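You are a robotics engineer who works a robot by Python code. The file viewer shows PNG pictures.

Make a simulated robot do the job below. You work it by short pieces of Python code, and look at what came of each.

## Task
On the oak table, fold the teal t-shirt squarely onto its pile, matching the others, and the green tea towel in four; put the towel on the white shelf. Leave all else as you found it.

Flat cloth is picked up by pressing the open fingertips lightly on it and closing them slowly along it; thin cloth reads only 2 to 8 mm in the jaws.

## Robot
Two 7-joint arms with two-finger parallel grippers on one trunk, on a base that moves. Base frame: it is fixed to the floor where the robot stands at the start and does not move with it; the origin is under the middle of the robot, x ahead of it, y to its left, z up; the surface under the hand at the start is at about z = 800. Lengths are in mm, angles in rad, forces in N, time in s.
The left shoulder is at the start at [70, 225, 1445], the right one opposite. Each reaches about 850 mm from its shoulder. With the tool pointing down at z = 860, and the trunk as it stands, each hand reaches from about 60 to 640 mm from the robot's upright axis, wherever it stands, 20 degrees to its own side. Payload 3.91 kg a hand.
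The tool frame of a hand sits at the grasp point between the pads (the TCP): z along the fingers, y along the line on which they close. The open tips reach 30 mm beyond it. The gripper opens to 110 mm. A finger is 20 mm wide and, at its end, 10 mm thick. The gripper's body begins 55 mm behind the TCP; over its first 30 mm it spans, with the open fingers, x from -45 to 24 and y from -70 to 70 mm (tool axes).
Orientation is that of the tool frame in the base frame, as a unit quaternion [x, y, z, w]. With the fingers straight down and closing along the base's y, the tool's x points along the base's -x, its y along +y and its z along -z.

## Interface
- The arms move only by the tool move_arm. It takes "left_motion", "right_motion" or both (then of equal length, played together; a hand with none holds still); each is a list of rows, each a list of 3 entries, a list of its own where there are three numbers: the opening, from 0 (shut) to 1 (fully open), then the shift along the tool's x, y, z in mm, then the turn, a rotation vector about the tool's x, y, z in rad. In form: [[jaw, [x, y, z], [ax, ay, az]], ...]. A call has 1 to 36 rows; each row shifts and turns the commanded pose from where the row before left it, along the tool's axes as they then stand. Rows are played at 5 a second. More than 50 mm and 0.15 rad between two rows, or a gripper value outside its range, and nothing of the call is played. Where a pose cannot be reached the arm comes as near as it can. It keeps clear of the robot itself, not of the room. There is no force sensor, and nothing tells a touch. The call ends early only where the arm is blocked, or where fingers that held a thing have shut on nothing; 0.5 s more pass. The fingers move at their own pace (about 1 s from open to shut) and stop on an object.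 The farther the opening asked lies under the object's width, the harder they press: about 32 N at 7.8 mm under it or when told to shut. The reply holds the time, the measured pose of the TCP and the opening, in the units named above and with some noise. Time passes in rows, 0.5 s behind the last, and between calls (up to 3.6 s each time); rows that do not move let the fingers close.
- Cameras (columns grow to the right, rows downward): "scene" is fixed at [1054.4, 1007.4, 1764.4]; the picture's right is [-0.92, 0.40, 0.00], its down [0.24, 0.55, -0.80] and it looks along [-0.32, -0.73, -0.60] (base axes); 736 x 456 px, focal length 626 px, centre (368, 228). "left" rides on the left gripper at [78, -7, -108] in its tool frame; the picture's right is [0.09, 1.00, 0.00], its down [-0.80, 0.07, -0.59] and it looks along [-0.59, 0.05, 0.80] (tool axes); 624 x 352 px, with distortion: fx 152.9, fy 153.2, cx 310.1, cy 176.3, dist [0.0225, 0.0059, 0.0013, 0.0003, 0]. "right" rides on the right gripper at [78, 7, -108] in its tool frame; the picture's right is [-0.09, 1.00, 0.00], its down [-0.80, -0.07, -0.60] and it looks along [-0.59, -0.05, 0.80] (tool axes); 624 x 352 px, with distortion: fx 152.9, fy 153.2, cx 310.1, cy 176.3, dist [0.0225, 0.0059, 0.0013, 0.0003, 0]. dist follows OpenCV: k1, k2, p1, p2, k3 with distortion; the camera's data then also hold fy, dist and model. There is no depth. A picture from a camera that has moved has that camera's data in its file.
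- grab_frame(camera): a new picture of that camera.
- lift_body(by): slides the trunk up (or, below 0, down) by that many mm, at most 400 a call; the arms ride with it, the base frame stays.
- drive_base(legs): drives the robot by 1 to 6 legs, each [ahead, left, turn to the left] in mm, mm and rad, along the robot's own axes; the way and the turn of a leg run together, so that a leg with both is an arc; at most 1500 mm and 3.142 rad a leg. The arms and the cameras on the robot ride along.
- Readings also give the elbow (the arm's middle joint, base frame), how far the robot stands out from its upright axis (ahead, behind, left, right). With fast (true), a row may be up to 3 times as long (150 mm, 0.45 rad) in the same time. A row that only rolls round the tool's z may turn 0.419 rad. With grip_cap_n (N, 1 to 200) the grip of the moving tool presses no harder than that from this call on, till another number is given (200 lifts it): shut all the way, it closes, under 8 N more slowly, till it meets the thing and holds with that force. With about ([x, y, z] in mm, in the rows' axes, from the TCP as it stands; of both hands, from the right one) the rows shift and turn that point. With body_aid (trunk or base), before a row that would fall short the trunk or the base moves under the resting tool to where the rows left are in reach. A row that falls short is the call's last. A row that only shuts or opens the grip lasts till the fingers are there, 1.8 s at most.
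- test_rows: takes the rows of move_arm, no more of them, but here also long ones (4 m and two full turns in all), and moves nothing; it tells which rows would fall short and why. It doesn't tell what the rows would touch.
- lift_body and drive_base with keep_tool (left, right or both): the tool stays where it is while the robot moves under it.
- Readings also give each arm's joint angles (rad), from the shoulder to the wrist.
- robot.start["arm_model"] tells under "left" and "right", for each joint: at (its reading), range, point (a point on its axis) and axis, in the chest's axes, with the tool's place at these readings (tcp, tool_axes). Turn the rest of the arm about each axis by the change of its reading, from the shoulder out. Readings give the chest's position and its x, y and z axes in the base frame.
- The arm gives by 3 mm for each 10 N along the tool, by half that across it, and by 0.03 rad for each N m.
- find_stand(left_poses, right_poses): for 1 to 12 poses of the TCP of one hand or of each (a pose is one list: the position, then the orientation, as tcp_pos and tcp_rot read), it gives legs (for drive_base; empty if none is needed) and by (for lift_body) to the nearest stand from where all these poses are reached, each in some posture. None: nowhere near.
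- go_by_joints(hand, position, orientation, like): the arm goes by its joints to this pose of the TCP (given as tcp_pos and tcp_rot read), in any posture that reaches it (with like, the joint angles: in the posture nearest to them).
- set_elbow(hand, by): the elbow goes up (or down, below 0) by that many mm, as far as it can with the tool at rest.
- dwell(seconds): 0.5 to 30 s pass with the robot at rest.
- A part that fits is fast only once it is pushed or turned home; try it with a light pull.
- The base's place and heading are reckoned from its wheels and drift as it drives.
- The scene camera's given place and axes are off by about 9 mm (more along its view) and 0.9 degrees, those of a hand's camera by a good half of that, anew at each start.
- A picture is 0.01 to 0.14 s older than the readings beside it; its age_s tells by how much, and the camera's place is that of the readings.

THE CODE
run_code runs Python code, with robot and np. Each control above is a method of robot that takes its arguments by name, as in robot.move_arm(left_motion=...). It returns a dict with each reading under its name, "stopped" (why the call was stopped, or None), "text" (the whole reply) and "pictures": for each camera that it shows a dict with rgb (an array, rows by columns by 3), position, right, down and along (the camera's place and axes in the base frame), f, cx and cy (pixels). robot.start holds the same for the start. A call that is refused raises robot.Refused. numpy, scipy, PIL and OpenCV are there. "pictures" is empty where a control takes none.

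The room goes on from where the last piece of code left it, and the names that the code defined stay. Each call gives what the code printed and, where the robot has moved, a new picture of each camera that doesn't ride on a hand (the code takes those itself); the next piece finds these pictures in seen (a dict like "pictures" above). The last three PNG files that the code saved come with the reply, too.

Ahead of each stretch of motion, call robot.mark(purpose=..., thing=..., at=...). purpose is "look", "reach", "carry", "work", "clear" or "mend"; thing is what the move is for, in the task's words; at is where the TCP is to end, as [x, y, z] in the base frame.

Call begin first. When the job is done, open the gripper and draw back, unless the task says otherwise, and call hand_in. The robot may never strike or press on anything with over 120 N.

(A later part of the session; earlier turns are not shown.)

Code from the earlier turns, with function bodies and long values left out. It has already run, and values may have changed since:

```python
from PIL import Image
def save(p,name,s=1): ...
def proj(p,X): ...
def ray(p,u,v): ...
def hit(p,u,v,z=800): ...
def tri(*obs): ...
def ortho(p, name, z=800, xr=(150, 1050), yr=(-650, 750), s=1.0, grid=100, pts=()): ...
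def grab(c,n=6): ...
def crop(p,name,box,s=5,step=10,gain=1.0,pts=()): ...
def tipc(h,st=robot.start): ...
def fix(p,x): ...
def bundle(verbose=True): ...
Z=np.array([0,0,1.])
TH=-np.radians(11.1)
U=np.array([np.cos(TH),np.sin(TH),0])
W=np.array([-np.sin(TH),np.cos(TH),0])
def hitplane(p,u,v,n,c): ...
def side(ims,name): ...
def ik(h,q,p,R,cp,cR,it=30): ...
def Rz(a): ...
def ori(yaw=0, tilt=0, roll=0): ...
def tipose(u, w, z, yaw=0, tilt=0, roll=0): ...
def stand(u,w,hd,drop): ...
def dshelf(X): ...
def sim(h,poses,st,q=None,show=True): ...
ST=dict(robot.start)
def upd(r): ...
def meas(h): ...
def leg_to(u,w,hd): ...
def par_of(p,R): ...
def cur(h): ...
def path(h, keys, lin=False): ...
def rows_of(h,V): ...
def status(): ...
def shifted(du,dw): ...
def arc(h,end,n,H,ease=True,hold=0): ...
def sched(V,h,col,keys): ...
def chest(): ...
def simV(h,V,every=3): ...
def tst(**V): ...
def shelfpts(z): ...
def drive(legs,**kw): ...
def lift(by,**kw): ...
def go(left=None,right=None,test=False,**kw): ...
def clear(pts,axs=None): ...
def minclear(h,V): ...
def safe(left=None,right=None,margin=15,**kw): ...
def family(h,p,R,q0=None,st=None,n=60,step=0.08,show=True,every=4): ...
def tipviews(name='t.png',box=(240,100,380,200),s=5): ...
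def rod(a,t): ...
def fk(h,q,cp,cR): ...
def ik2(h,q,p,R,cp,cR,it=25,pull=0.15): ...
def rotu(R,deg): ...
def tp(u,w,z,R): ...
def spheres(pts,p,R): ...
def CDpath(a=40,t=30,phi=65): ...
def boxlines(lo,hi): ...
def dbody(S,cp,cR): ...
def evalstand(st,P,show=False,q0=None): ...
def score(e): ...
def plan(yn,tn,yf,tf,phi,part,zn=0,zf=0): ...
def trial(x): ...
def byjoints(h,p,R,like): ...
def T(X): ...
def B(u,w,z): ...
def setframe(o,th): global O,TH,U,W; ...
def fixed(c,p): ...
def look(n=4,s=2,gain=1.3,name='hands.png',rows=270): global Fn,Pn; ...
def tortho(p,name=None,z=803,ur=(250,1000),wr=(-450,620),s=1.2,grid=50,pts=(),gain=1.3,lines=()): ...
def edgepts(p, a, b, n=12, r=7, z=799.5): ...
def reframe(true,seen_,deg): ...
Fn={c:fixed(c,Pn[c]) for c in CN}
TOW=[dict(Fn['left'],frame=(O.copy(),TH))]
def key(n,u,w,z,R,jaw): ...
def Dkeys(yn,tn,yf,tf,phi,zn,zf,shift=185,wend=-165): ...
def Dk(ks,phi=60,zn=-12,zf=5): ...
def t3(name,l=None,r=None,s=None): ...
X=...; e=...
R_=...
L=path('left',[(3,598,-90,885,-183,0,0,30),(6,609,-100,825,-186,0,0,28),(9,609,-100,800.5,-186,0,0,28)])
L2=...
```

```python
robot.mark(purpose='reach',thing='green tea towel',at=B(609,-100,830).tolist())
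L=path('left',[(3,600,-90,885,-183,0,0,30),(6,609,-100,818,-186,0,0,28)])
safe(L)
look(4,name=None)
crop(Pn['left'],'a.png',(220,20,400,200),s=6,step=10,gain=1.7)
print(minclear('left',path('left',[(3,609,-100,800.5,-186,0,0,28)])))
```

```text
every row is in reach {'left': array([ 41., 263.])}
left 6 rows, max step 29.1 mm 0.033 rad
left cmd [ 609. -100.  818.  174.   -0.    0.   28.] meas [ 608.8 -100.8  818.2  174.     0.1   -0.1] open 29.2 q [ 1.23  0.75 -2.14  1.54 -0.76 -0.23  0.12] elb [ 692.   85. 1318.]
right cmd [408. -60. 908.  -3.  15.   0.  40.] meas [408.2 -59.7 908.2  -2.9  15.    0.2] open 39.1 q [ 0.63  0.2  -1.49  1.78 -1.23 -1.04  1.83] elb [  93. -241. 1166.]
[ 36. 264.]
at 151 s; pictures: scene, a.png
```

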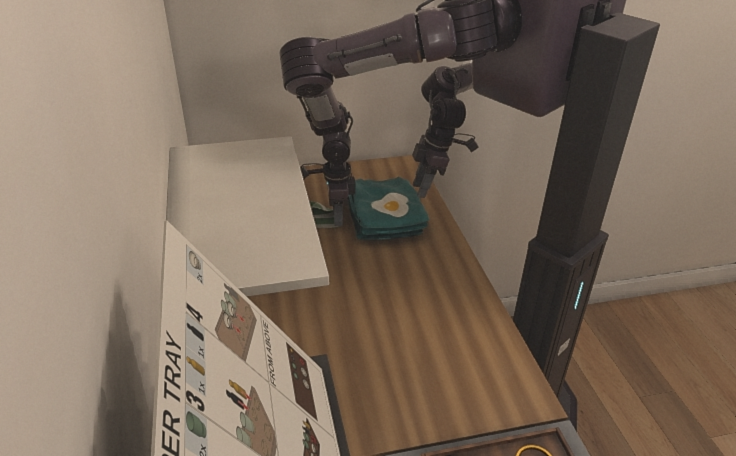

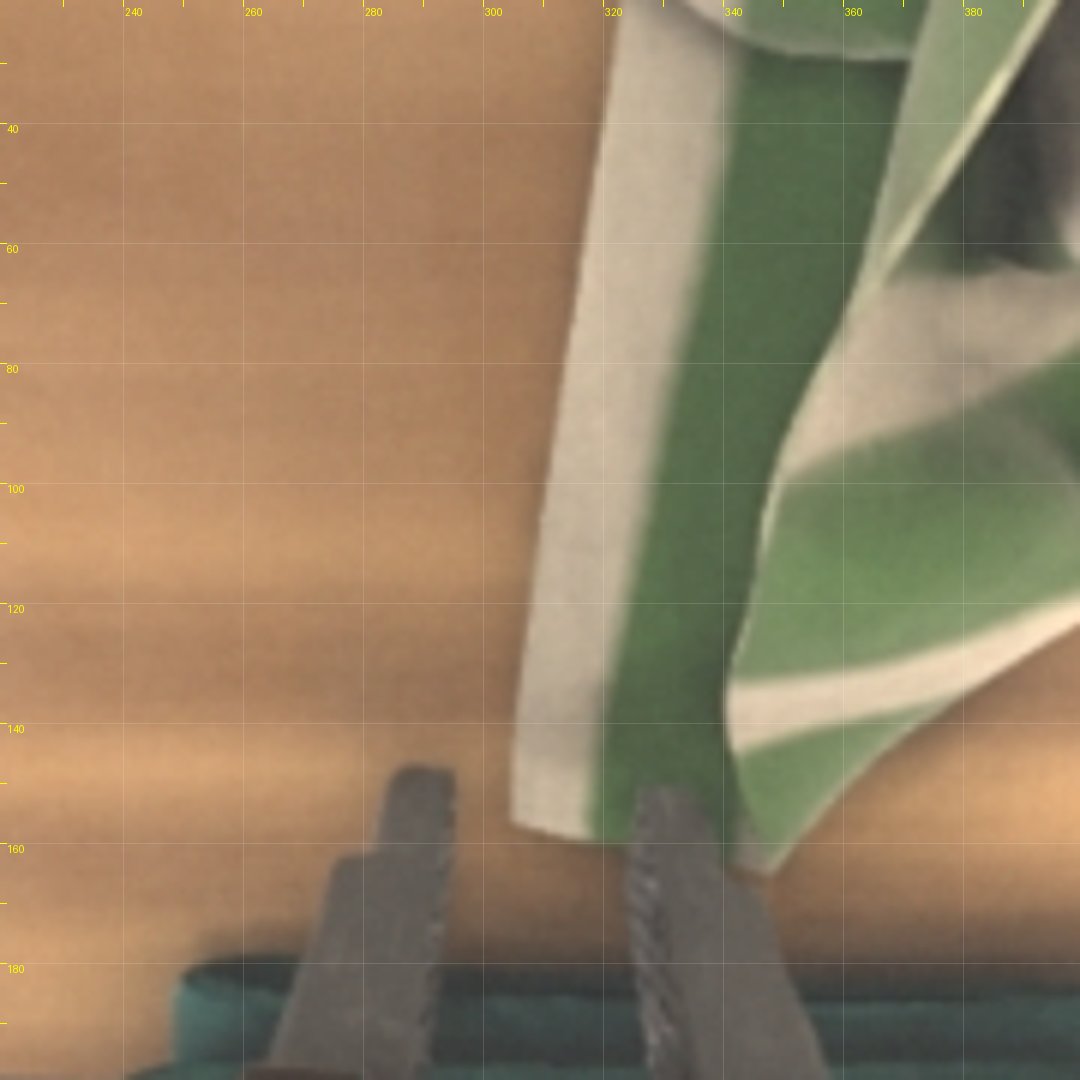

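```python
robot.mark(purpose='reach',thing='green tea towel',at=B(609,-108,830).tolist())
L=path('left',[(2,610,-100,801.5,-186,0,0,28),(3,610,-100,800.5,-186,0,0,28),(9,609,-110,800.5,-186,0,0,0),(11,609,-110,800.5,-186,0,0,0),(14,612,-108,845,-186,0,0,0)],lin=True)
safe(L)
look(4,name=None)
crop(Pn['left'],'a.png',(220,20,400,200),s=6,step=10,gain=1.7)
```

```text
every row is in reach {'left': array([ 35., 254.])}
left 14 rows, max step 14.9 mm 0.000 rad
left cmd [ 612. -108.  845.  174.   -0.    0.    0.] meas [ 612.5 -107.8  845.6  174.     0.1   -0.2] open 0.0 q [ 1.28  0.79 -2.1   1.6  -0.83 -0.23  0.13] elb [ 698.   92. 1331.]
right cmd [408. -60. 908.  -3.  15.   0.  40.] meas [408.2 -59.7 908.2  -2.9  15.    0.2] open 39.1 q [ 0.63  0.2  -1.49  1.78 -1.23 -1.04  1.83] elb [  93. -241. 1166.]
at 155 s; pictures: scene, a.png
```

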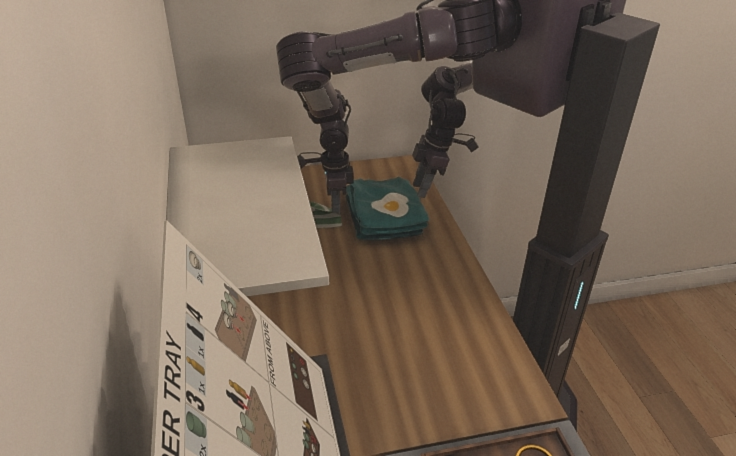

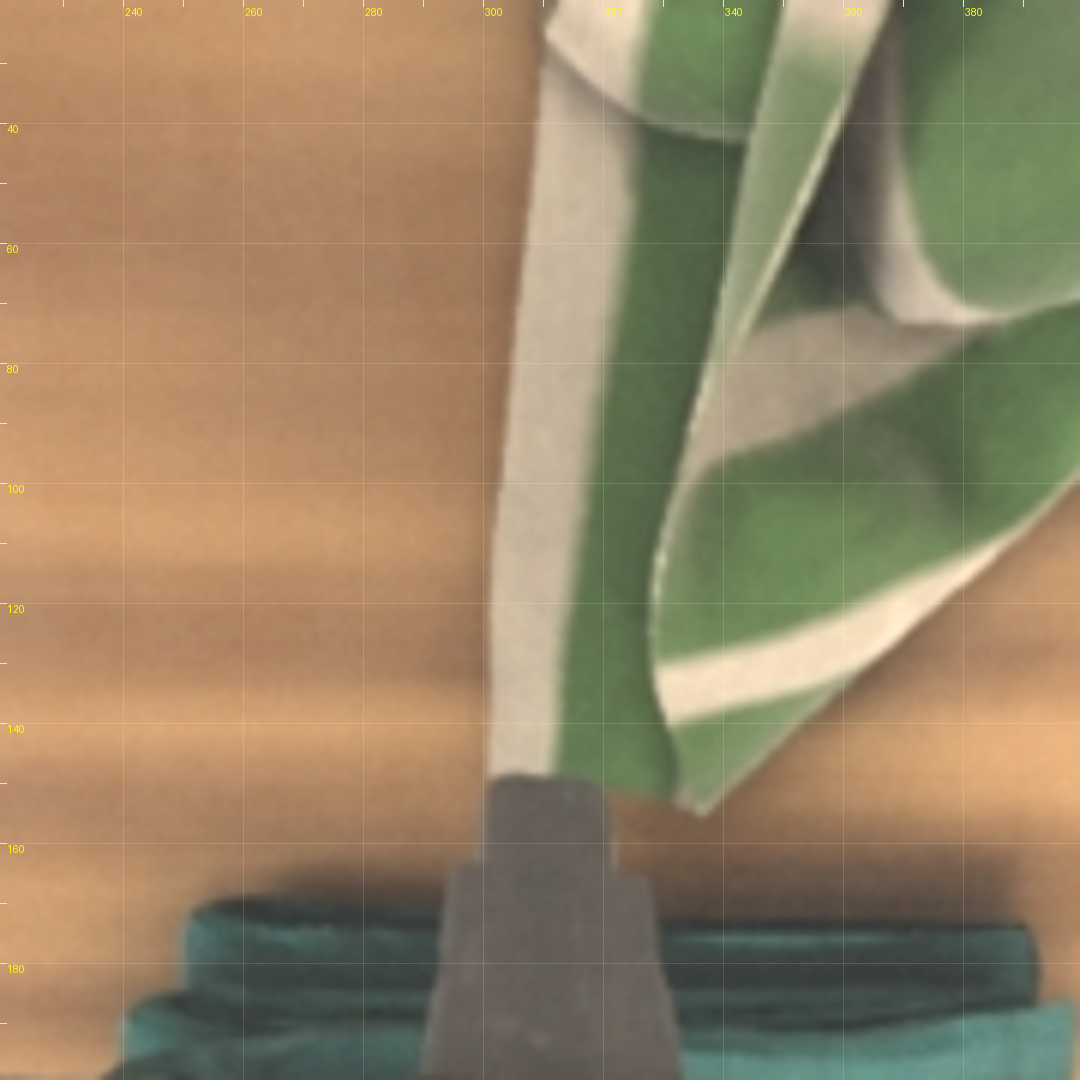

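```python
p=Fn['left']
for q in ((301,145),(301.5,120),(306,70),(310,28),(332,153),(336.5,155)): print(q,T(hit(p,*q,801)).round(1))
print(T(hit(TOW[5],363.5,47.8,801)).round(1),T(hit(TOW[5],420,51.5,801)).round(1))
crop(Pn['scene'],'a.png',(305,180,365,240),s=14,step=0,gain=1.5)
Pn['right'] and crop(Pn['right'],'b.png',(200,100,420,220),s=5,step=10,gain=2.0)
```

```text
(301, 145) [605.5 -95.5 801. ]
(301.5, 120) [636.7 -97.6 801. ]
(306, 70) [ 683.5 -104.2  801. ]
(310, 28) [ 712.  -108.4  801. ]
(332, 153) [ 593.3 -136.1  801. ]
(336.5, 155) [ 590.2 -142.3  801. ]
[602.  -92.6 801. ] [ 670.5 -103.5  801. ]
at 155 s; pictures: a.png, b.png
```

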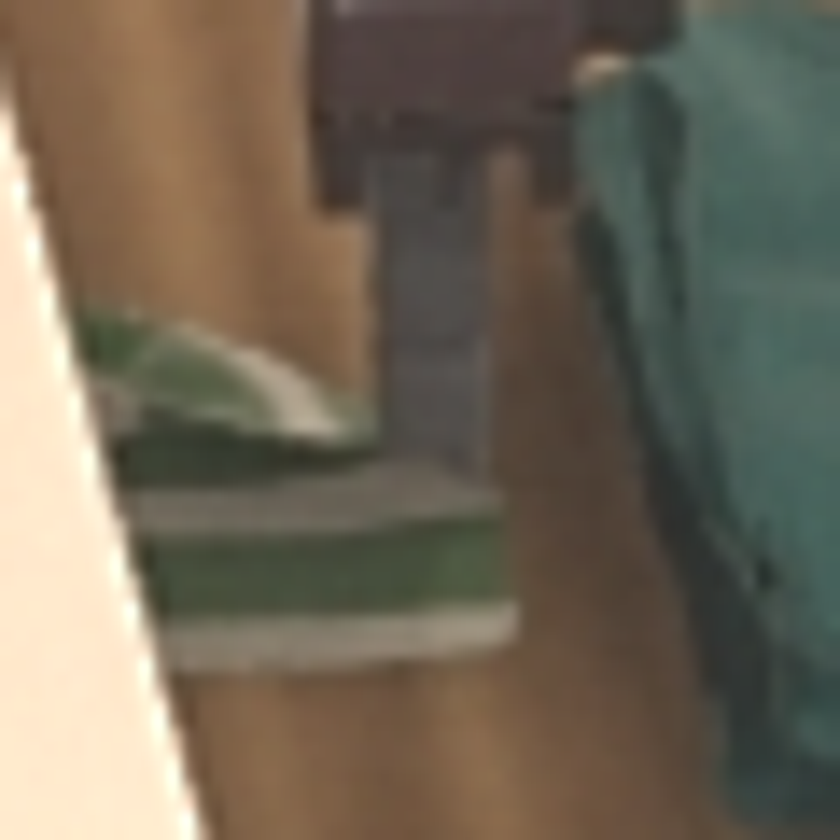

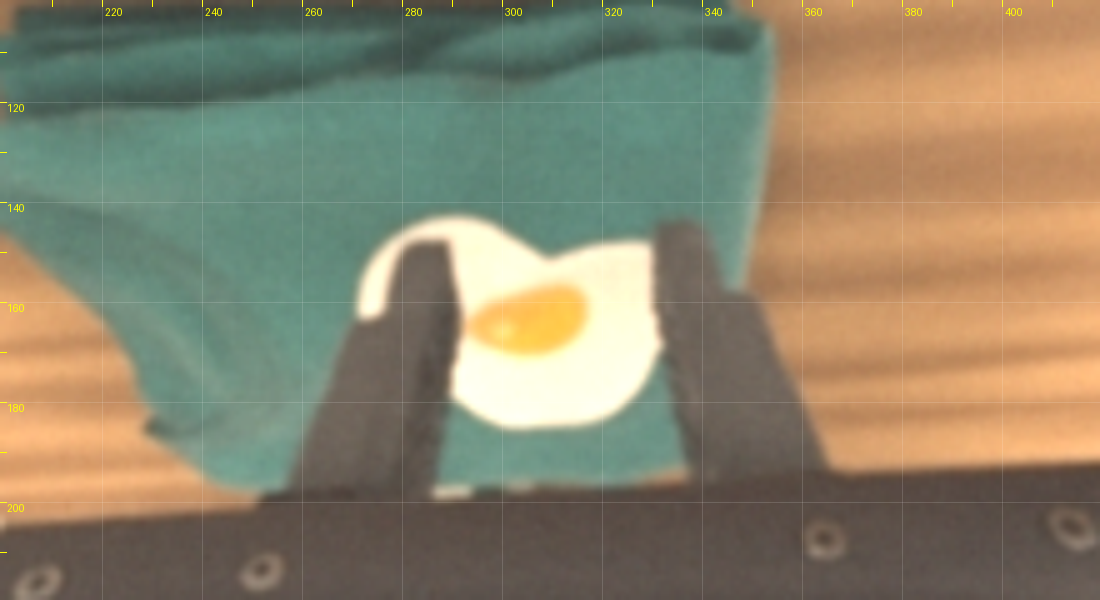

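```python
robot.mark(purpose='mend',thing='green tea towel',at=B(610,-103,829).tolist())
L=path('left',[(3,611,-103,825,-186,0,-2,30),(5,611,-103,804,-186,0,-2.5,30),(7,611,-103,798.6,-186,0,-2.5,30)])
safe(L)
look(2,name=None)
crop(Pn['left'],'a.png',(260,100,370,180),s=10,step=10,gain=1.7)
```

```text
every row is in reach {'left': array([ 28., 262.])}
left 7 rows, max step 11.5 mm 0.015 rad
left cmd [ 611.  -103.   798.6  174.    -0.    -2.5   30. ] meas [ 611.  -102.5  801.1  174.    -0.3   -2.4] open 30.1 q [ 1.19  0.74 -2.15  1.5  -0.68 -0.24  0.08] elb [ 690.   88. 1309.]
right cmd [408. -60. 908.  -3.  15.   0.  40.] meas [407.8 -59.2 908.4  -2.9  15.    0.2] open 39.1 q [ 0.63  0.2  -1.49  1.78 -1.23 -1.04  1.83] elb [  93. -241. 1166.]
at 157 s; pictures: scene, a.png
```

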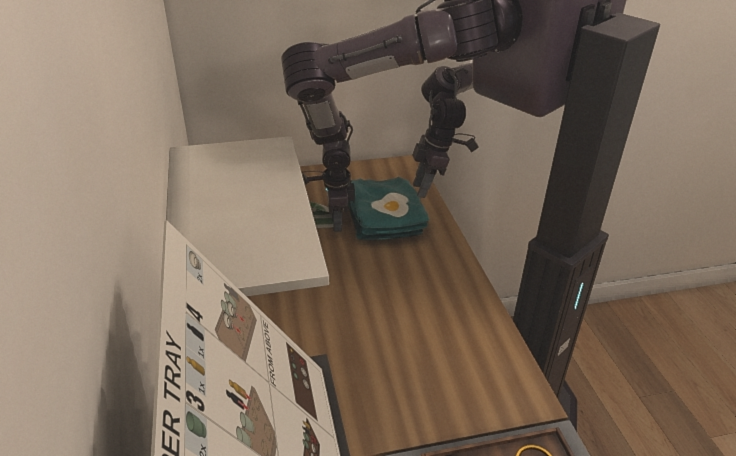

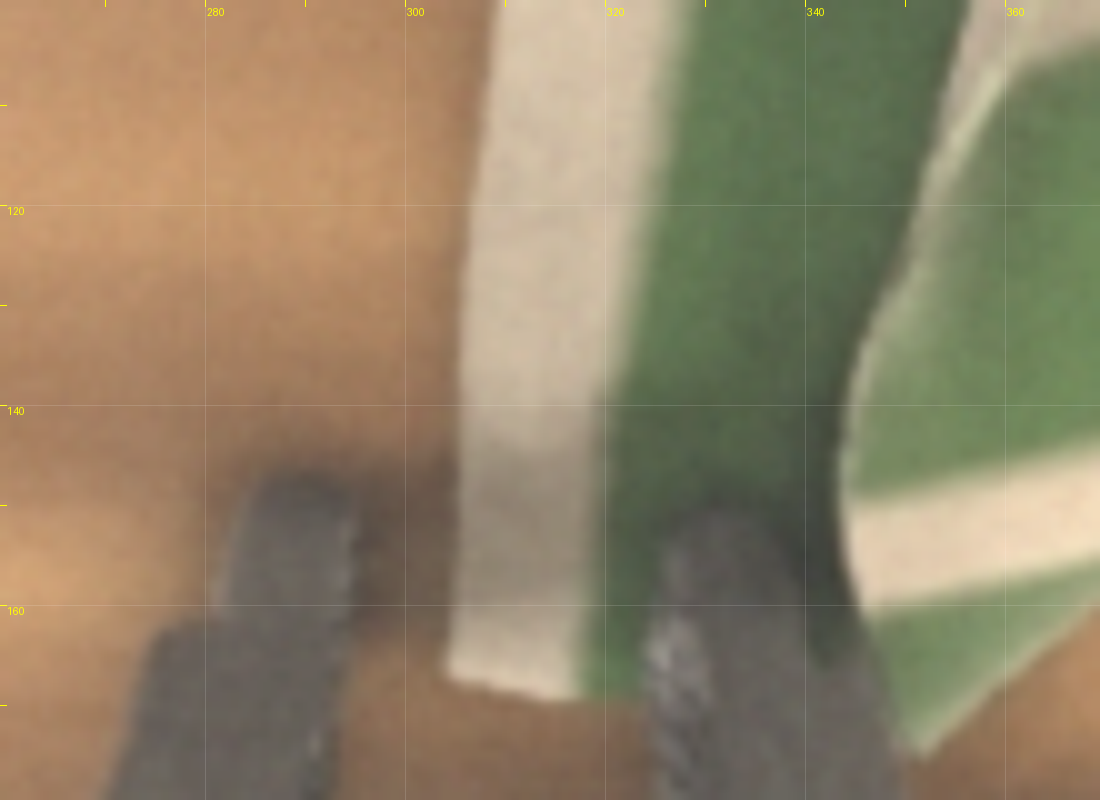

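```python
L=path('left',[(4,610.6,-107,798.8,-186,0,-2.5,17),(9,610.3,-110,799.3,-186,0,-2.5,0),(10,610.3,-110,799.5,-186,0,-2.5,0)],lin=True)
safe(L)
look(2,name=None)
crop(Pn['left'],'a.png',(260,100,370,180),s=10,step=10,gain=1.7)
```

```text
every row is in reach {'left': array([ 30., 264.])}
left 10 rows, max step 1.0 mm 0.000 rad
left cmd [ 610.3 -110.   799.5  174.    -0.    -2.5    0. ] meas [ 610.5 -110.   801.4  174.     0.    -2.5] open 1.8 q [ 1.19  0.73 -2.14  1.49 -0.68 -0.22  0.08] elb [ 689.   84. 1308.]
right cmd [408. -60. 908.  -3.  15.   0.  40.] meas [408.  -59.6 908.3  -2.9  15.    0.2] open 39.1 q [ 0.63  0.2  -1.49  1.78 -1.23 -1.04  1.83] elb [  93. -241. 1166.]
at 160 s; pictures: scene, a.png
```

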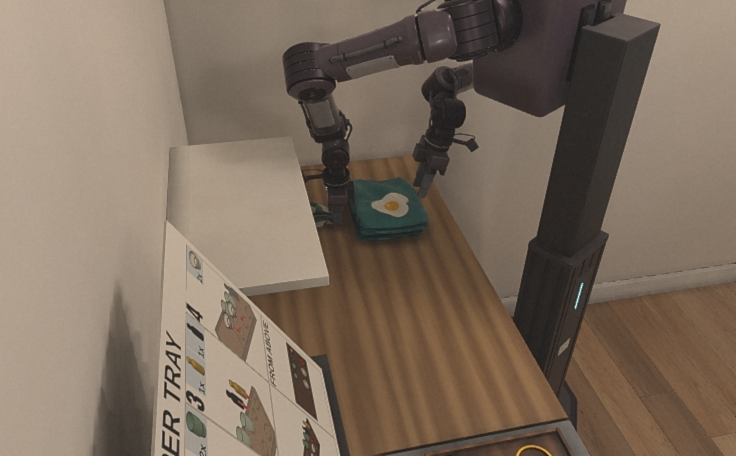

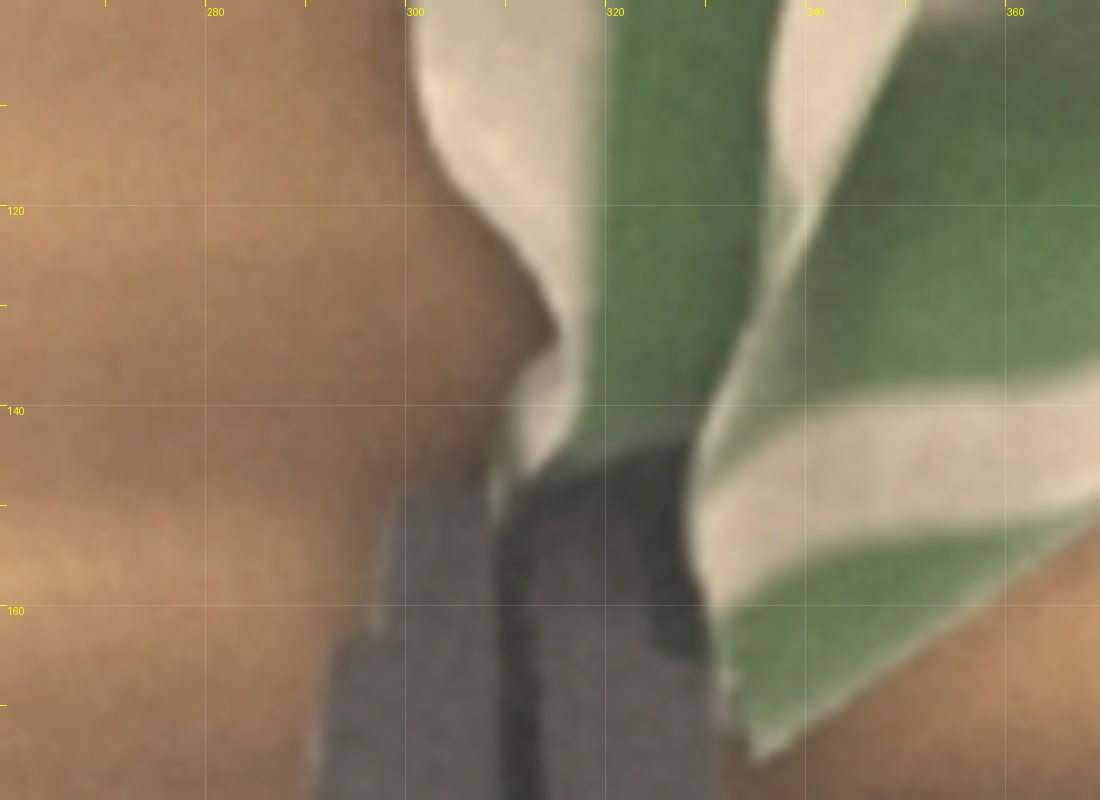

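```python
def basepose():
    x,y,a=ST['robot x, y, heading']; t=T([x,y,0]); return t[0],t[1],np.degrees(a-TH)
def rel2t(a,l,bp=None):
    u,w,h=bp or basepose(); h=np.radians(h); return np.array([u+a*np.cos(h)-l*np.sin(h),w+a*np.sin(h)+l*np.cos(h)])
def simleg(leg,rels,n=8,bp=None):
    u,w,h=bp or basepose(); h=np.radians(h); N=400
    for i in range(N+1):
        if i%(N//n)==0: print(round(u),round(w),round(np.degrees(h)),[rel2t(*r,(u,w,np.degrees(h))).round() for r in rels])
        u+=(leg[0]*np.cos(h)-leg[1]*np.sin(h))/N; w+=(leg[0]*np.sin(h)+leg[1]*np.cos(h))/N; h+=leg[2]/N
print(basepose(),rel2t(560,200),rel2t(330,-100))
simleg(leg_to(-110,200,0),[(560,200),(330,-100)])
ims=[tortho(Fn[c],None,z=0,ur=(-1500,500),wr=(-700,1300),s=0.3,grid=200,gain=1.3) for c in ('scene',)]+[tortho(TOW[i],None,z=0,ur=(-1500,500),wr=(-700,1300),s=0.3,grid=200,gain=1.0) for i in (0,5)]
side(ims,'a.png')
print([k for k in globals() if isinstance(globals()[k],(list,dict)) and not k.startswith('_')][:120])
```

```text
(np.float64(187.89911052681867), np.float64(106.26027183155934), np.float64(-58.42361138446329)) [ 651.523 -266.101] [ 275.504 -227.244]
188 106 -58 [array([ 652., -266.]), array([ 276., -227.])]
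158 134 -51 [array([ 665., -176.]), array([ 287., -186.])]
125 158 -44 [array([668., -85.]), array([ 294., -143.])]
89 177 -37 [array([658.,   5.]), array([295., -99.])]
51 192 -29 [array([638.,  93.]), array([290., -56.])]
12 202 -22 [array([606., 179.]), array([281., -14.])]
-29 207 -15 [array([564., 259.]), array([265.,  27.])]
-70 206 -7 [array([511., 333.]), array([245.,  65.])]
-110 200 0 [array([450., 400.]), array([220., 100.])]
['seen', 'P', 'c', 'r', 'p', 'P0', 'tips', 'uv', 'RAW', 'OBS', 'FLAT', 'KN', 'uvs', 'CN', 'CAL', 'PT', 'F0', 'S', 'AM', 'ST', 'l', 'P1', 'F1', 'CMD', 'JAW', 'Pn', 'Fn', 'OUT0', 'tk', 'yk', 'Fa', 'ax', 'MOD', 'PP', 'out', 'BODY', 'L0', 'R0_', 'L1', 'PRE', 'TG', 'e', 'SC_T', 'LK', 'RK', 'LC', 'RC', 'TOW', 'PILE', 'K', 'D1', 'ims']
at 160 s; pictures: a.png
```

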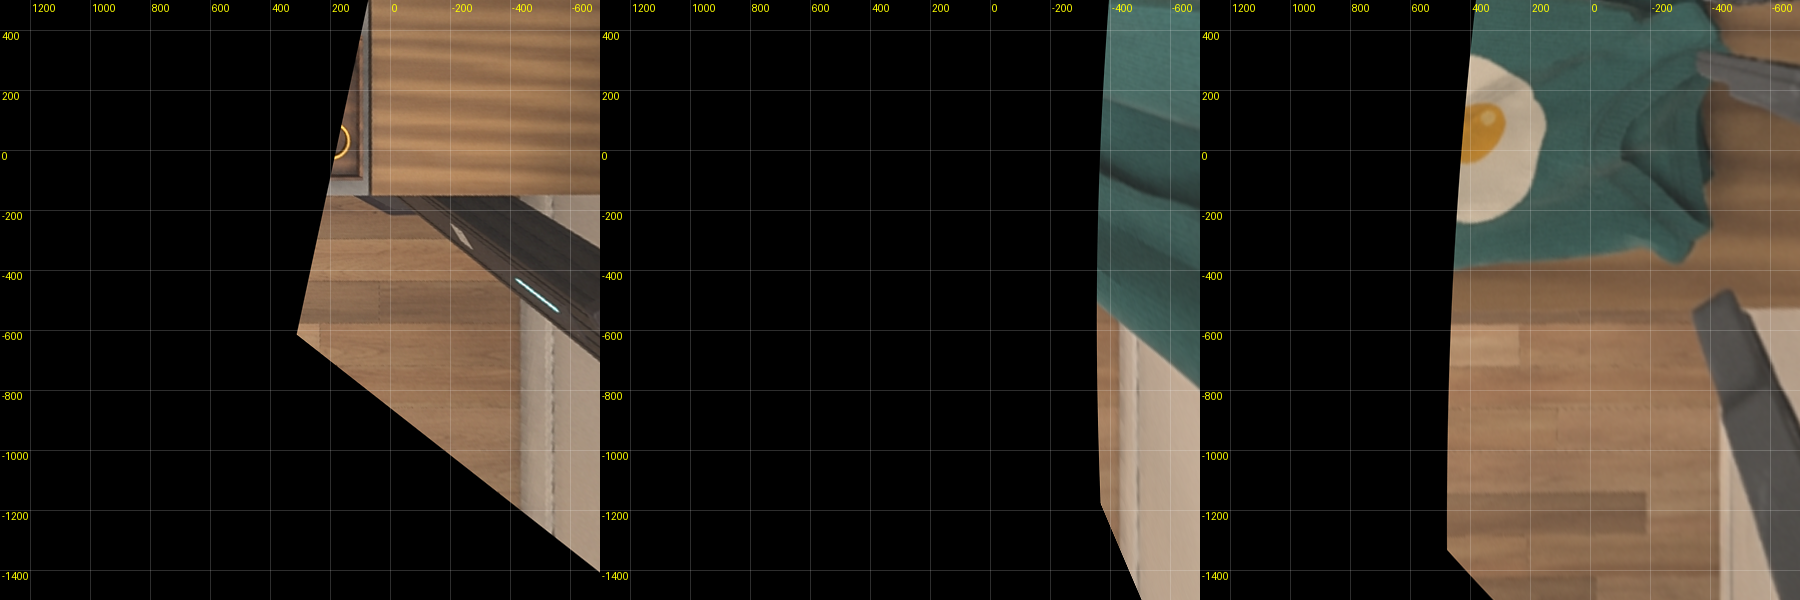

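```python
def frame(zdir,xdir):
    z=np.array(zdir,float); z/=np.linalg.norm(z); x=np.array(xdir,float); x-=z*(x@z); x/=np.linalg.norm(x); M=np.stack([U,W,Z],1)
    return M@np.stack([x,np.cross(z,x),z],1)
def tippose(t,R): return B(*t)-30*R[:,2],R
L=path('left',[(3,615,-112,850,-186,-3,0,0),(10,650,-150,1060,-200,-25,0,0),(20,660,-261,1380,-228,-60,0,0)])
print(tst(left=L),minclear('left',L)); simV('left',L,3)
st=(-110,200,0,40)
for nm,xs in (('cam under',-1),('cam top',1)):
    print(nm)
    Pr=[tippose((220,100,1000),frame((.6,.8,-.4),(0,0,xs))),tippose((400,350,960),frame((.6,.8,-.2),(0,0,xs))),tippose((400,350,960),frame((1,0,-.2),(0,0,xs))),tippose((380,200,1200),frame((1,0,-.3),(0,xs,xs))),tippose((380,60,1400),frame((1,0,-.5),(0,xs,0))),tippose((620,60,1100),frame((1,0,-.5),(0,xs,0))),tippose((330,60,815),frame((1,0,-.5),(0,xs,0)))]
    print(evalstand(st,{'right':Pr},True,q0={'right':ST['right_joint angles']}))
```

```text
every row is in reach [ 40. 212.]
3 [ 615. -112.  850. -186.   -3.    0.] q [ 1.3   0.76 -2.12  1.61 -0.85 -0.27  0.17] err 0 0.00 elb [ 697.   83. 1333.] wr [ 604. -111. 1070.] shelf 59 wall 251
6 [ 630. -123.  930. -190.  -11.    0.] q [ 1.48  0.82 -2.09  1.82 -1.05 -0.38  0.25] err 0 0.00 elb [ 707.   92. 1375.] wr [ 590. -116. 1148.] shelf 110 wall 242
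9 [ 647. -143. 1028. -198.  -22.    0.] q [ 1.69  0.84 -2.06  2.01 -1.29 -0.45  0.31] err 0 0.00 elb [ 709.   95. 1421.] wr [ 570. -118. 1237.] shelf 148 wall 238
12 [ 653. -166. 1122. -205.  -32.    0.] q [ 1.93  0.79 -2.05  2.15 -1.44 -0.43  0.36] err 0 0.00 elb [ 700.   93. 1475.] wr [ 548. -118. 1315.] shelf 188 wall 237
15 [ 657. -196. 1217. -213.  -42.    0.] q [ 2.22  0.74 -2.1   2.23 -1.45 -0.37  0.3 ] err 0 0.00 elb [ 679.  104. 1538.] wr [ 533. -117. 1387.] shelf 243 wall 230
18 [ 660. -233. 1314. -222.  -53.    0.] q [ 2.38  0.77 -2.01  2.22 -1.44 -0.38  0.09] err 0 0.00 elb [ 671.  130. 1563.] wr [ 529. -117. 1455.] shelf 303 wall 221
20 [ 660. -261. 1380. -228.  -60.    0.] q [ 2.39  0.83 -1.89  2.17 -1.41 -0.43 -0.11] err 0 0.00 elb [ 675.  146. 1559.] wr [ 532. -119. 1499.] shelf 318 wall 212
cam under
right [ 203.   78. 1011.] [ 0.86  1.26 -2.2   2.13  0.61  0.08  0.71] err 0 elb [  35. -306. 1325.] j5 [  54. -115. 1114.] [544.  61.] 157
right [382. 326. 966.] [ 0.8   0.3  -1.9   1.27  0.58 -0.06  1.03] err 0 elb [ 166.  -95. 1197.] j5 [ 229.  116. 1015.] [383. 272.] 90
right [371. 350. 966.] [ 0.52 -0.09 -1.91  0.76  1.32 -0.84  0.76] err 139 elb [ 101.   20. 1143.] j5 [149. 211. 937.] [435. 341.] 14
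right [ 351.  200. 1209.] [ 0.08 -0.02 -1.1   2.11  1.37 -0.56 -1.4 ] err 0 elb [  -6.   -2. 1107.] j5 [  99.  222. 1250.] [454. 341.] -3
right [ 353.   60. 1413.] [ 0.67 -0.09 -0.63  2.49  1.46 -0.9  -2.99] err 185 elb [ 158.   13. 1182.] j5 [ 139.  103. 1452.] [510. 341.] 29
right [ 593.   60. 1113.] [ 0.36  0.07 -0.35  1.48  0.25 -0.74 -1.43] err 0 elb [  85.  -40. 1132.] j5 [ 351.   53. 1178.] [196. 327.] 50
right [303.  60. 828.] [-0.34  0.18 -0.55  1.38  0.52  0.04 -1.3 ] err 0 elb [-123.  -68. 1119.] j5 [ 67.  61. 949.] [532. 299.] 66
(185, 0.01, 99, array([196.,  61.]), -3)
cam top
right [ 203.   78. 1011.] [ 1.48 -0.09 -2.56  2.16 -1.46 -1.84  1.13] err 174 elb [ 256.   12. 1363.] j5 [  86.  137. 1170.] [457. 341.] 27
right [382. 326. 966.] [ 1.55 -0.09 -2.56  1.36 -0.82 -1.61  1.17] err 383 elb [ 258.   12. 1389.] j5 [ 319.  171. 1160.] [283. 341.] 72
right [371. 350. 966.] [ 1.03 -0.09 -2.42  1.11  0.34 -1.56 -1.11] err 150 elb [ 209.   14. 1240.] j5 [ 226.  190. 1016.] [408. 341.] 48
right [ 351.  200. 1209.] [ 1.47  0.44 -1.97  2.2   0.07 -1.72 -2.09] err 0 elb [ 237. -138. 1369.] j5 [ 186.  129. 1280.] [454. 229.] 81
right [ 353.   60. 1413.] [ 0.45 -0.09 -0.04  2.5  -1.05 -1.84 -2.99] err 156 elb [ 108.    2. 1145.] j5 [ 182.  -10. 1420.] [512. 341.] 25
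right [ 593.   60. 1113.] [ 1.33  0.64 -1.79  1.49 -0.14 -0.82 -2.87] err 0 elb [ 205. -189. 1340.] j5 [ 384.    7. 1234.] [195. 178.] 151
right [303.  60. 828.] [ 0.84  0.28 -2.56  1.26  1.1  -1.16 -2.99] err 47 elb [ 167.  -98. 1199.] j5 [125.  14. 939.] [507. 269.] 92
(383, 0.01, 99, array([195., 178.]), 25)
at 160 s; pictures: scene
```

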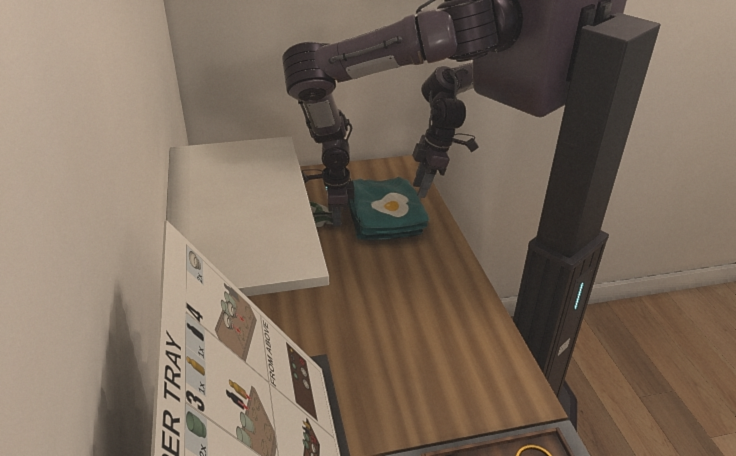

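```python
L=path('left',[(3,615,-112,850,-186,-3,0,0),(10,652,-150,1060,-200,-25,0,0),(20,660,-261,1380,-228,-60,0,0)])
t=rel2t(330,-50); print(t)
R_=path('right',[(4,400,-75,960,-3,22,0,40),(20,t[0],t[1],1020,-8,62,0,50)])
simV('right',R_,5)
robot.mark(purpose='carry',thing='green tea towel',at=tipose(*L[-1,:6])[0].tolist())
safe(L,R_)
look(3)
crop(Pn['scene'],'a.png',(220,0,460,260),s=4,step=0,gain=1.5)
```

```text
[ 318.101 -201.063]
5 [397. -80. 966.  -3.  24.   0.] q [ 0.66  0.37 -1.43  2.05 -1.18 -1.05  1.81] err 0 0.00 elb [  51. -269. 1181.] wr [ 308.  -75. 1171.] shelf 350 wall 98
10 [ 379. -110.  994.   -4.   35.    0.] q [ 0.77  0.7  -1.62  2.27 -0.53 -0.98  1.38] err 0 0.00 elb [ -30. -306. 1231.] wr [ 253. -102. 1180.] shelf 401 wall 61
15 [ 352. -150. 1013.   -6.   48.    0.] q [ 0.8   1.01 -1.87  2.37  0.17 -0.71  0.83] err 0 0.00 elb [-109. -301. 1278.] wr [ 191. -135. 1169.] shelf 463 wall 66
20 [ 318. -201. 1020.   -8.   62.    0.] q [ 0.72  1.22 -1.95  2.31  0.48 -0.25  0.66] err 0 0.00 elb [-162. -276. 1310.] wr [ 126. -174. 1132.] shelf 531 wall 91
every row is in reach {'left': array([ 40., 212.]), 'right': array([319.,  57.])}
left 20 rows, max step 34.1 mm 0.086 rad
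right 20 rows, max step 15.8 mm 0.054 rad
left cmd [ 660. -261. 1380.  132.  -60.    0.    0.] meas [ 659.1 -259.1 1380.4  131.8  -60.    -0.1] open 1.8 q [ 2.64  0.75 -2.17  2.21 -1.24 -0.35 -0.06] elb [ 644.  165. 1602.]
right cmd [ 318.1 -201.1 1020.    -8.    62.     0.    50. ] meas [ 317.8 -201.2 1019.6   -8.    62.     0.2] open 50.2 q [ 0.7   1.22 -1.94  2.31  0.48 -0.26  0.64] elb [-164. -274. 1309.]
at 170 s; pictures: scene, hands.png, a.png
```

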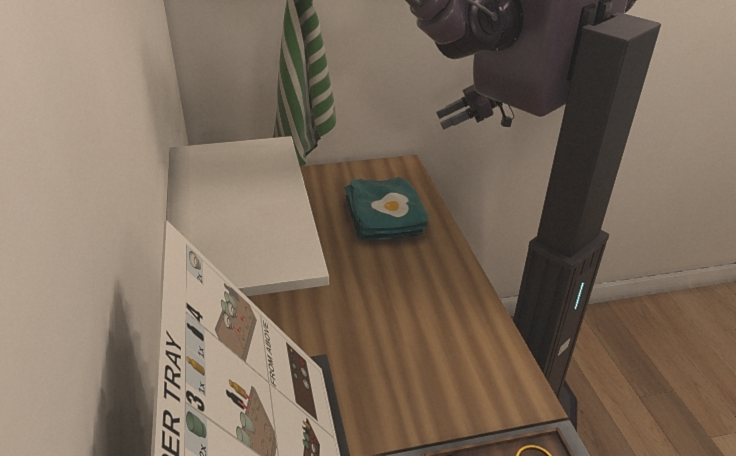

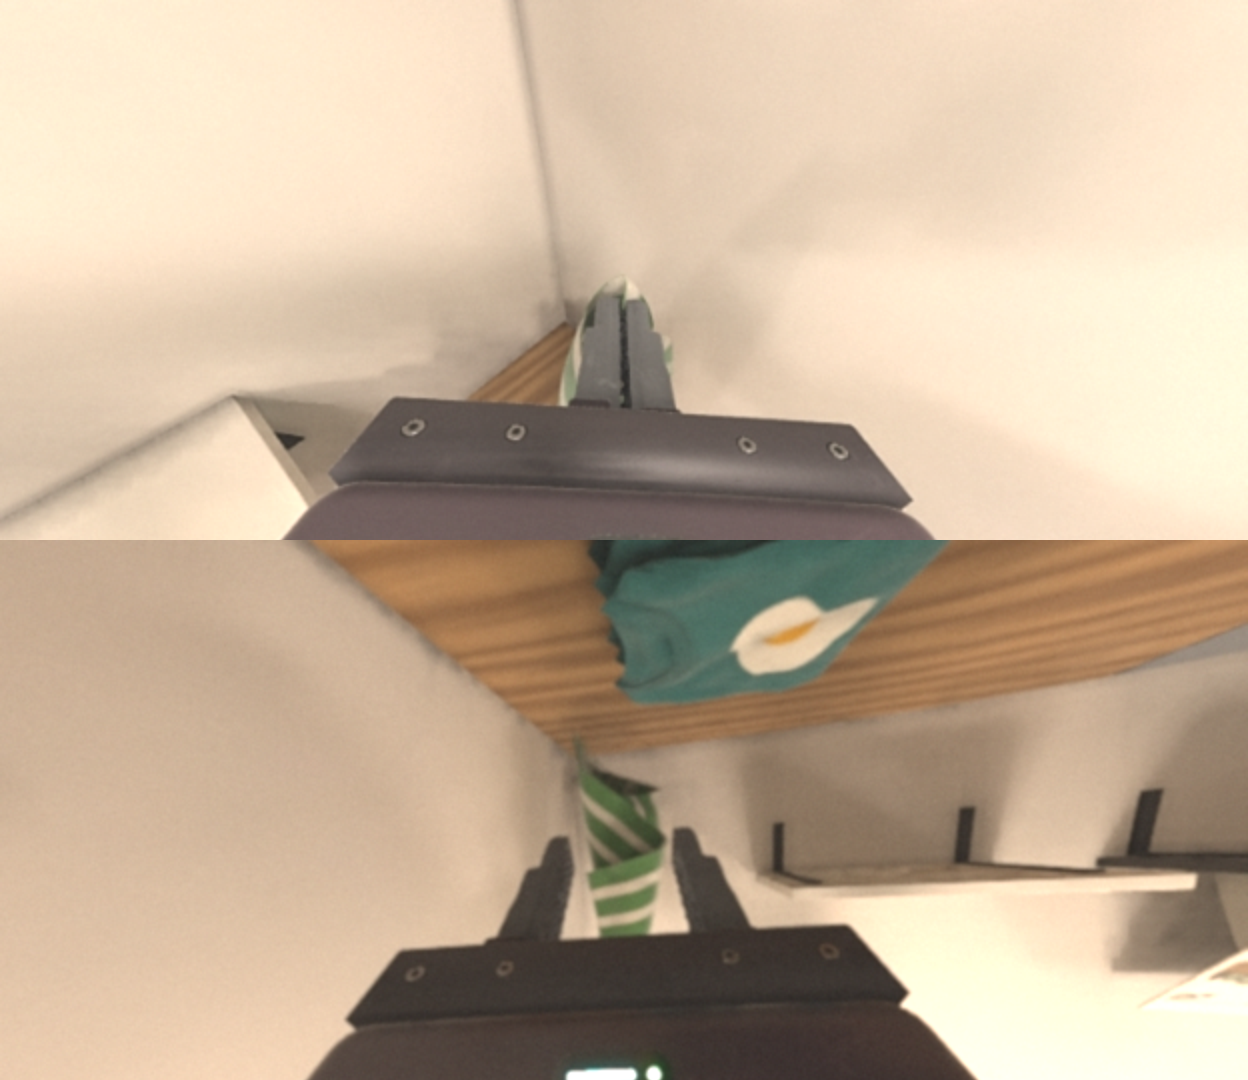

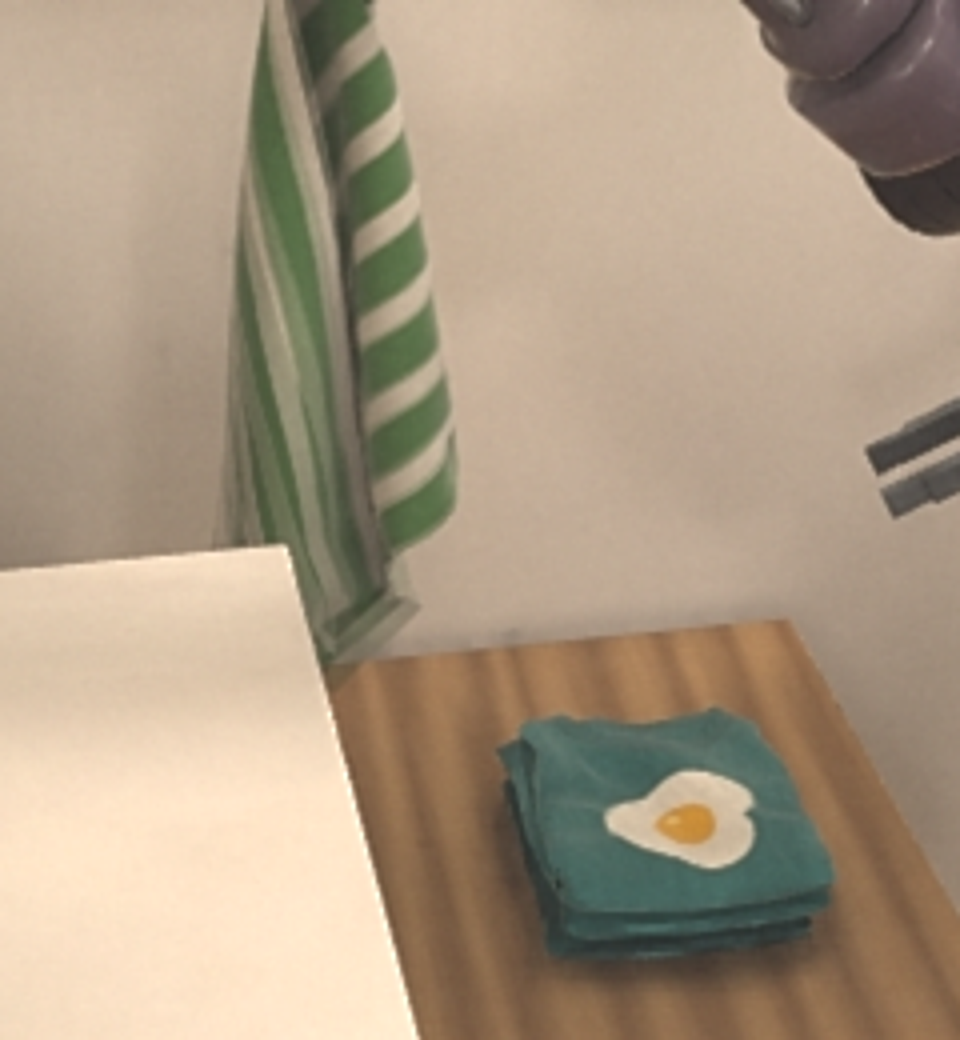

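```python
look(1,name=None)
def rot180(p,box,s,gain):
    im=Image.fromarray(np.clip(p['rgb']*gain,0,255).astype(np.uint8)).crop(box); return im.resize((im.width*s,im.height*s),Image.BICUBIC)
crop(Pn['right'],'a.png',(260,85,360,205),s=9,step=10,gain=1.5)
crop(Pn['scene'],'b.png',(255,0,365,190),s=6,step=10,gain=1.5)
print(Pn['right'].get('age_s'))
```

```text
0.022
at 171 s; pictures: a.png, b.png
```

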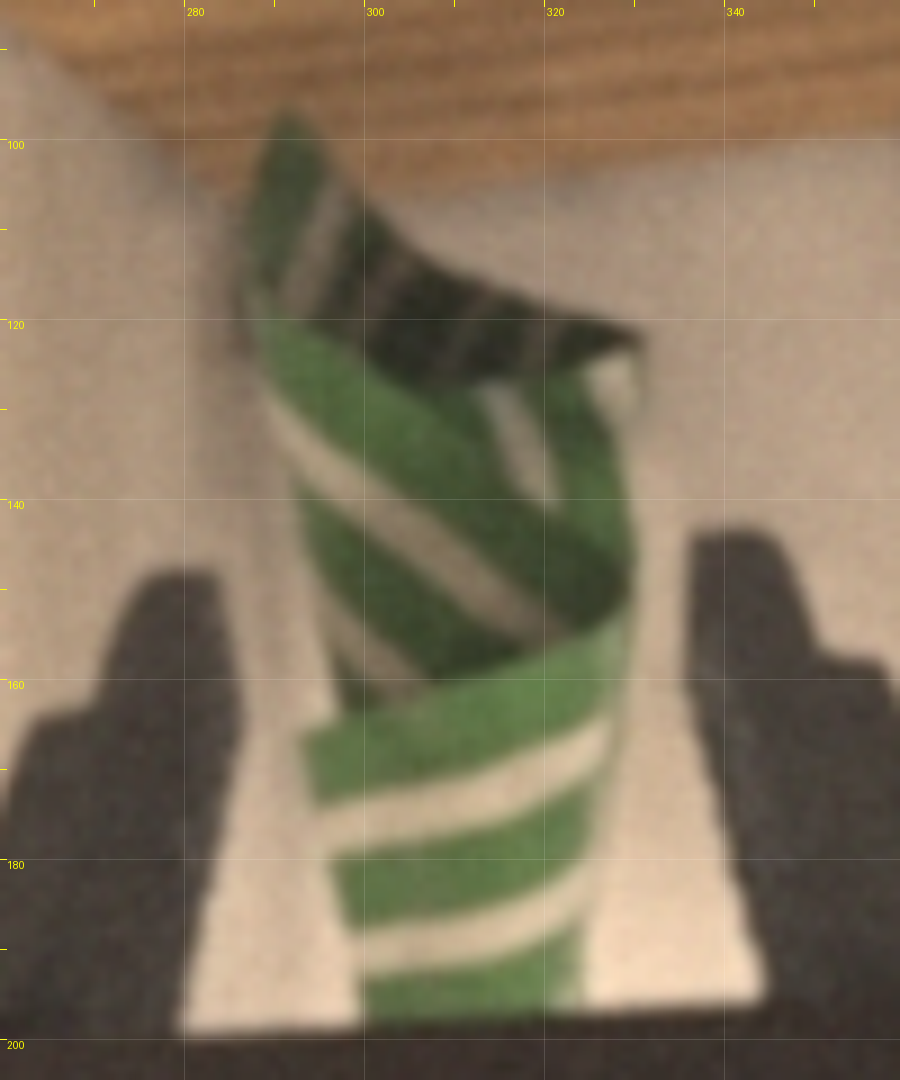

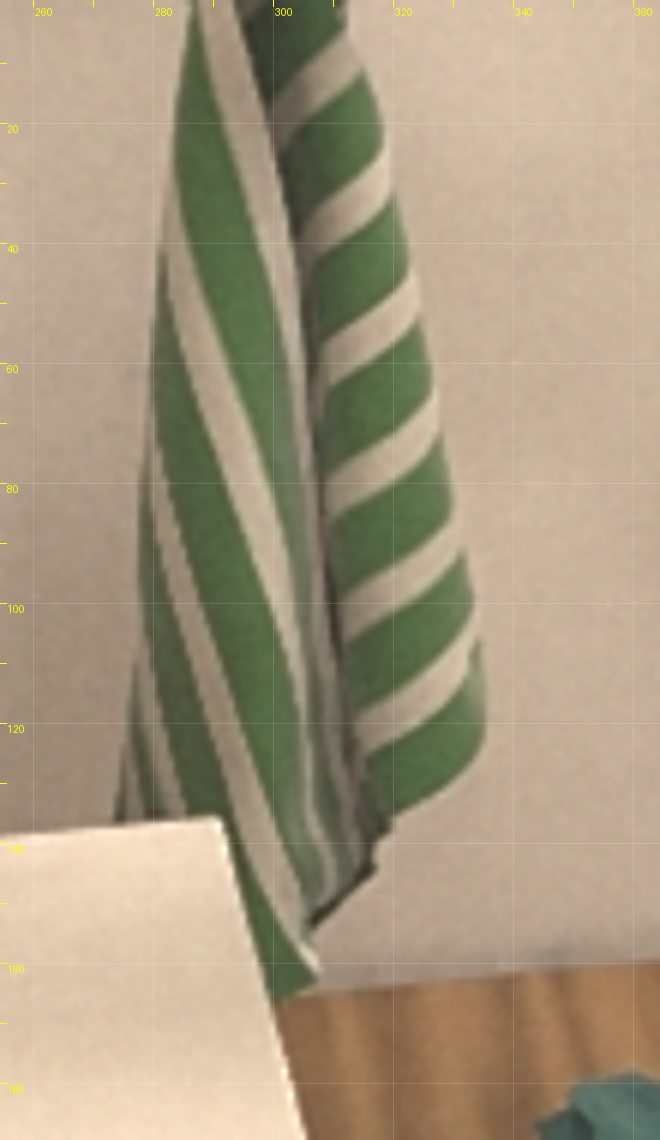

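```python
A=np.array([660,-261,1380.])
def nearaxis(p,u,v,A):
    o=T(p['position']); d=T(p['position']+ray(p,u,v))-o
    s=((A-o)[:2]@d[:2])/(d[:2]@d[:2]); return o,d,s
for nm,q in (('B',(293,167)),('C',(291.5,97)),('x',(331,122))):
    o,d,s=nearaxis(Fn['right'],*q,A); print(nm,[( (o+d*(s+k)).round(0).tolist(), round(np.linalg.norm(o+d*(s+k)-A))) for k in (-60,0,60)])
for nm,q in (('B?',(334.5,107)),('D?',(308,162)),('D2',(317,144))):
    o,d,s=nearaxis(Fn['scene'],*q,A); print(nm,[( (o+d*(s+k)).round(0).tolist(), round(np.linalg.norm(o+d*(s+k)-A))) for k in (-60,0,60)])
print(proj(Fn['scene'],B(450,400,1380)),proj(Fn['scene'],B(450,400,1000)),proj(Fn['scene'],B(450,400,800)),proj(Fn['scene'],B(450,280,1000)))
ims=[]
for k in range(6):
    p=grab('right',1); ims.append(rot180(p,(270,85,350,205),3,1.5))
side(ims,'a.png')
```

```text
B [([584.0, -304.0, 1063.0], 328), ([641.0, -321.0, 1068.0], 318), ([699.0, -339.0, 1073.0], 319)]
C [([592.0, -293.0, 874.0], 512), ([647.0, -308.0, 854.0], 528), ([702.0, -323.0, 835.0], 550)]
x [([604.0, -190.0, 947.0], 442), ([663.0, -192.0, 937.0], 449), ([722.0, -194.0, 926.0], 463)]
B? [([593.0, -194.0, 1094.0], 302), ([584.0, -248.0, 1068.0], 322), ([575.0, -301.0, 1042.0], 351)]
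D? [([663.0, -209.0, 936.0], 447), ([657.0, -261.0, 906.0], 474), ([650.0, -312.0, 876.0], 507)]
D2 [([638.0, -205.0, 989.0], 395), ([631.0, -257.0, 960.0], 421), ([624.0, -309.0, 931.0], 453)]
[498.144  95.874] [469.02  286.473] [457.837 359.655] [448.221 247.018]
at 171 s; pictures: a.png
```

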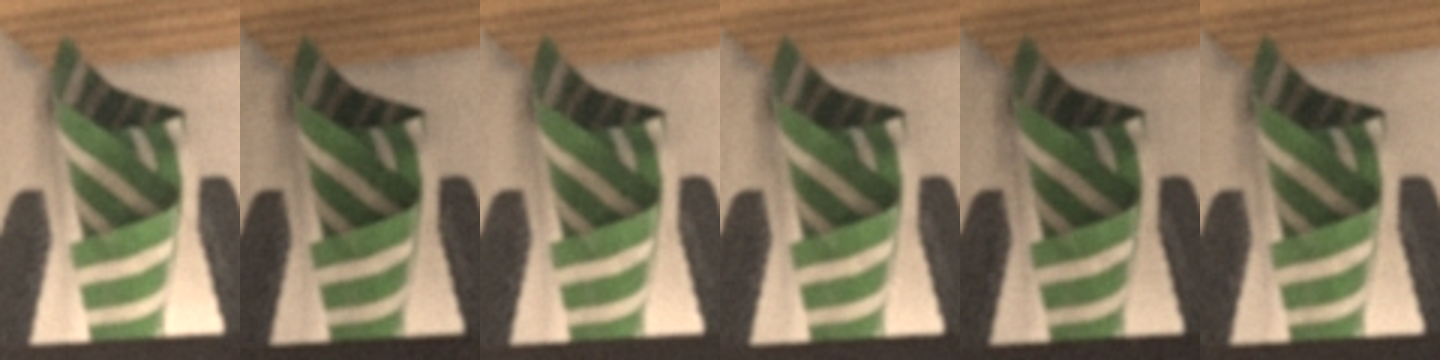

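```python
bp=basepose()
def t2rel(u,w,bp=None):
    b=bp or basepose(); h=np.radians(b[2]); d=np.array([u-b[0],w-b[1]]); return np.array([d[0]*np.cos(h)+d[1]*np.sin(h),-d[0]*np.sin(h)+d[1]*np.cos(h)])
rl=t2rel(660,-261); re=t2rel(*T(ST['right_elbow'])[:2]); rt=t2rel(318,-201); print(rl,re,rt)
simleg(leg_to(-130,260,0),[rl,re,rt],n=10)
for q in ((273,136),(276,110),(278,80),(280,50)): 
    o,d,s=nearaxis(Fn['scene'],*q,A); print((o+d*s).round())
```

```text
[560.093 209.893] [ 139.654 -498.764] [329.894 -50.054]
188 106 -58 [array([ 660., -261.]), array([-164., -274.]), array([ 318., -201.])]
165 135 -53 [array([ 672., -182.]), array([-146., -279.]), array([ 326., -157.])]
140 162 -47 [array([ 677., -102.]), array([-128., -281.]), array([ 329., -112.])]
112 186 -41 [array([673., -22.]), array([-109., -282.]), array([328., -68.])]
81 207 -35 [array([660.,  57.]), array([ -91., -282.]), array([323., -23.])]
49 225 -29 [array([640., 135.]), array([ -72., -279.]), array([313.,  20.])]
15 239 -23 [array([613., 210.]), array([ -54., -274.]), array([298.,  62.])]
-20 250 -18 [array([577., 281.]), array([ -37., -268.]), array([279., 103.])]
-56 257 -12 [array([535., 349.]), array([ -20., -260.]), array([257., 141.])]
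-93 261 -6 [array([486., 412.]), array([  -5., -250.]), array([230., 177.])]
-130 260 0 [array([430., 470.]), array([  10., -238.]), array([200., 210.])]
[ 744. -266.  991.]
[ 731. -266. 1064.]
[ 721. -266. 1144.]
[ 711. -265. 1219.]
at 171 s; pictures: none, as the robot has not moved
```

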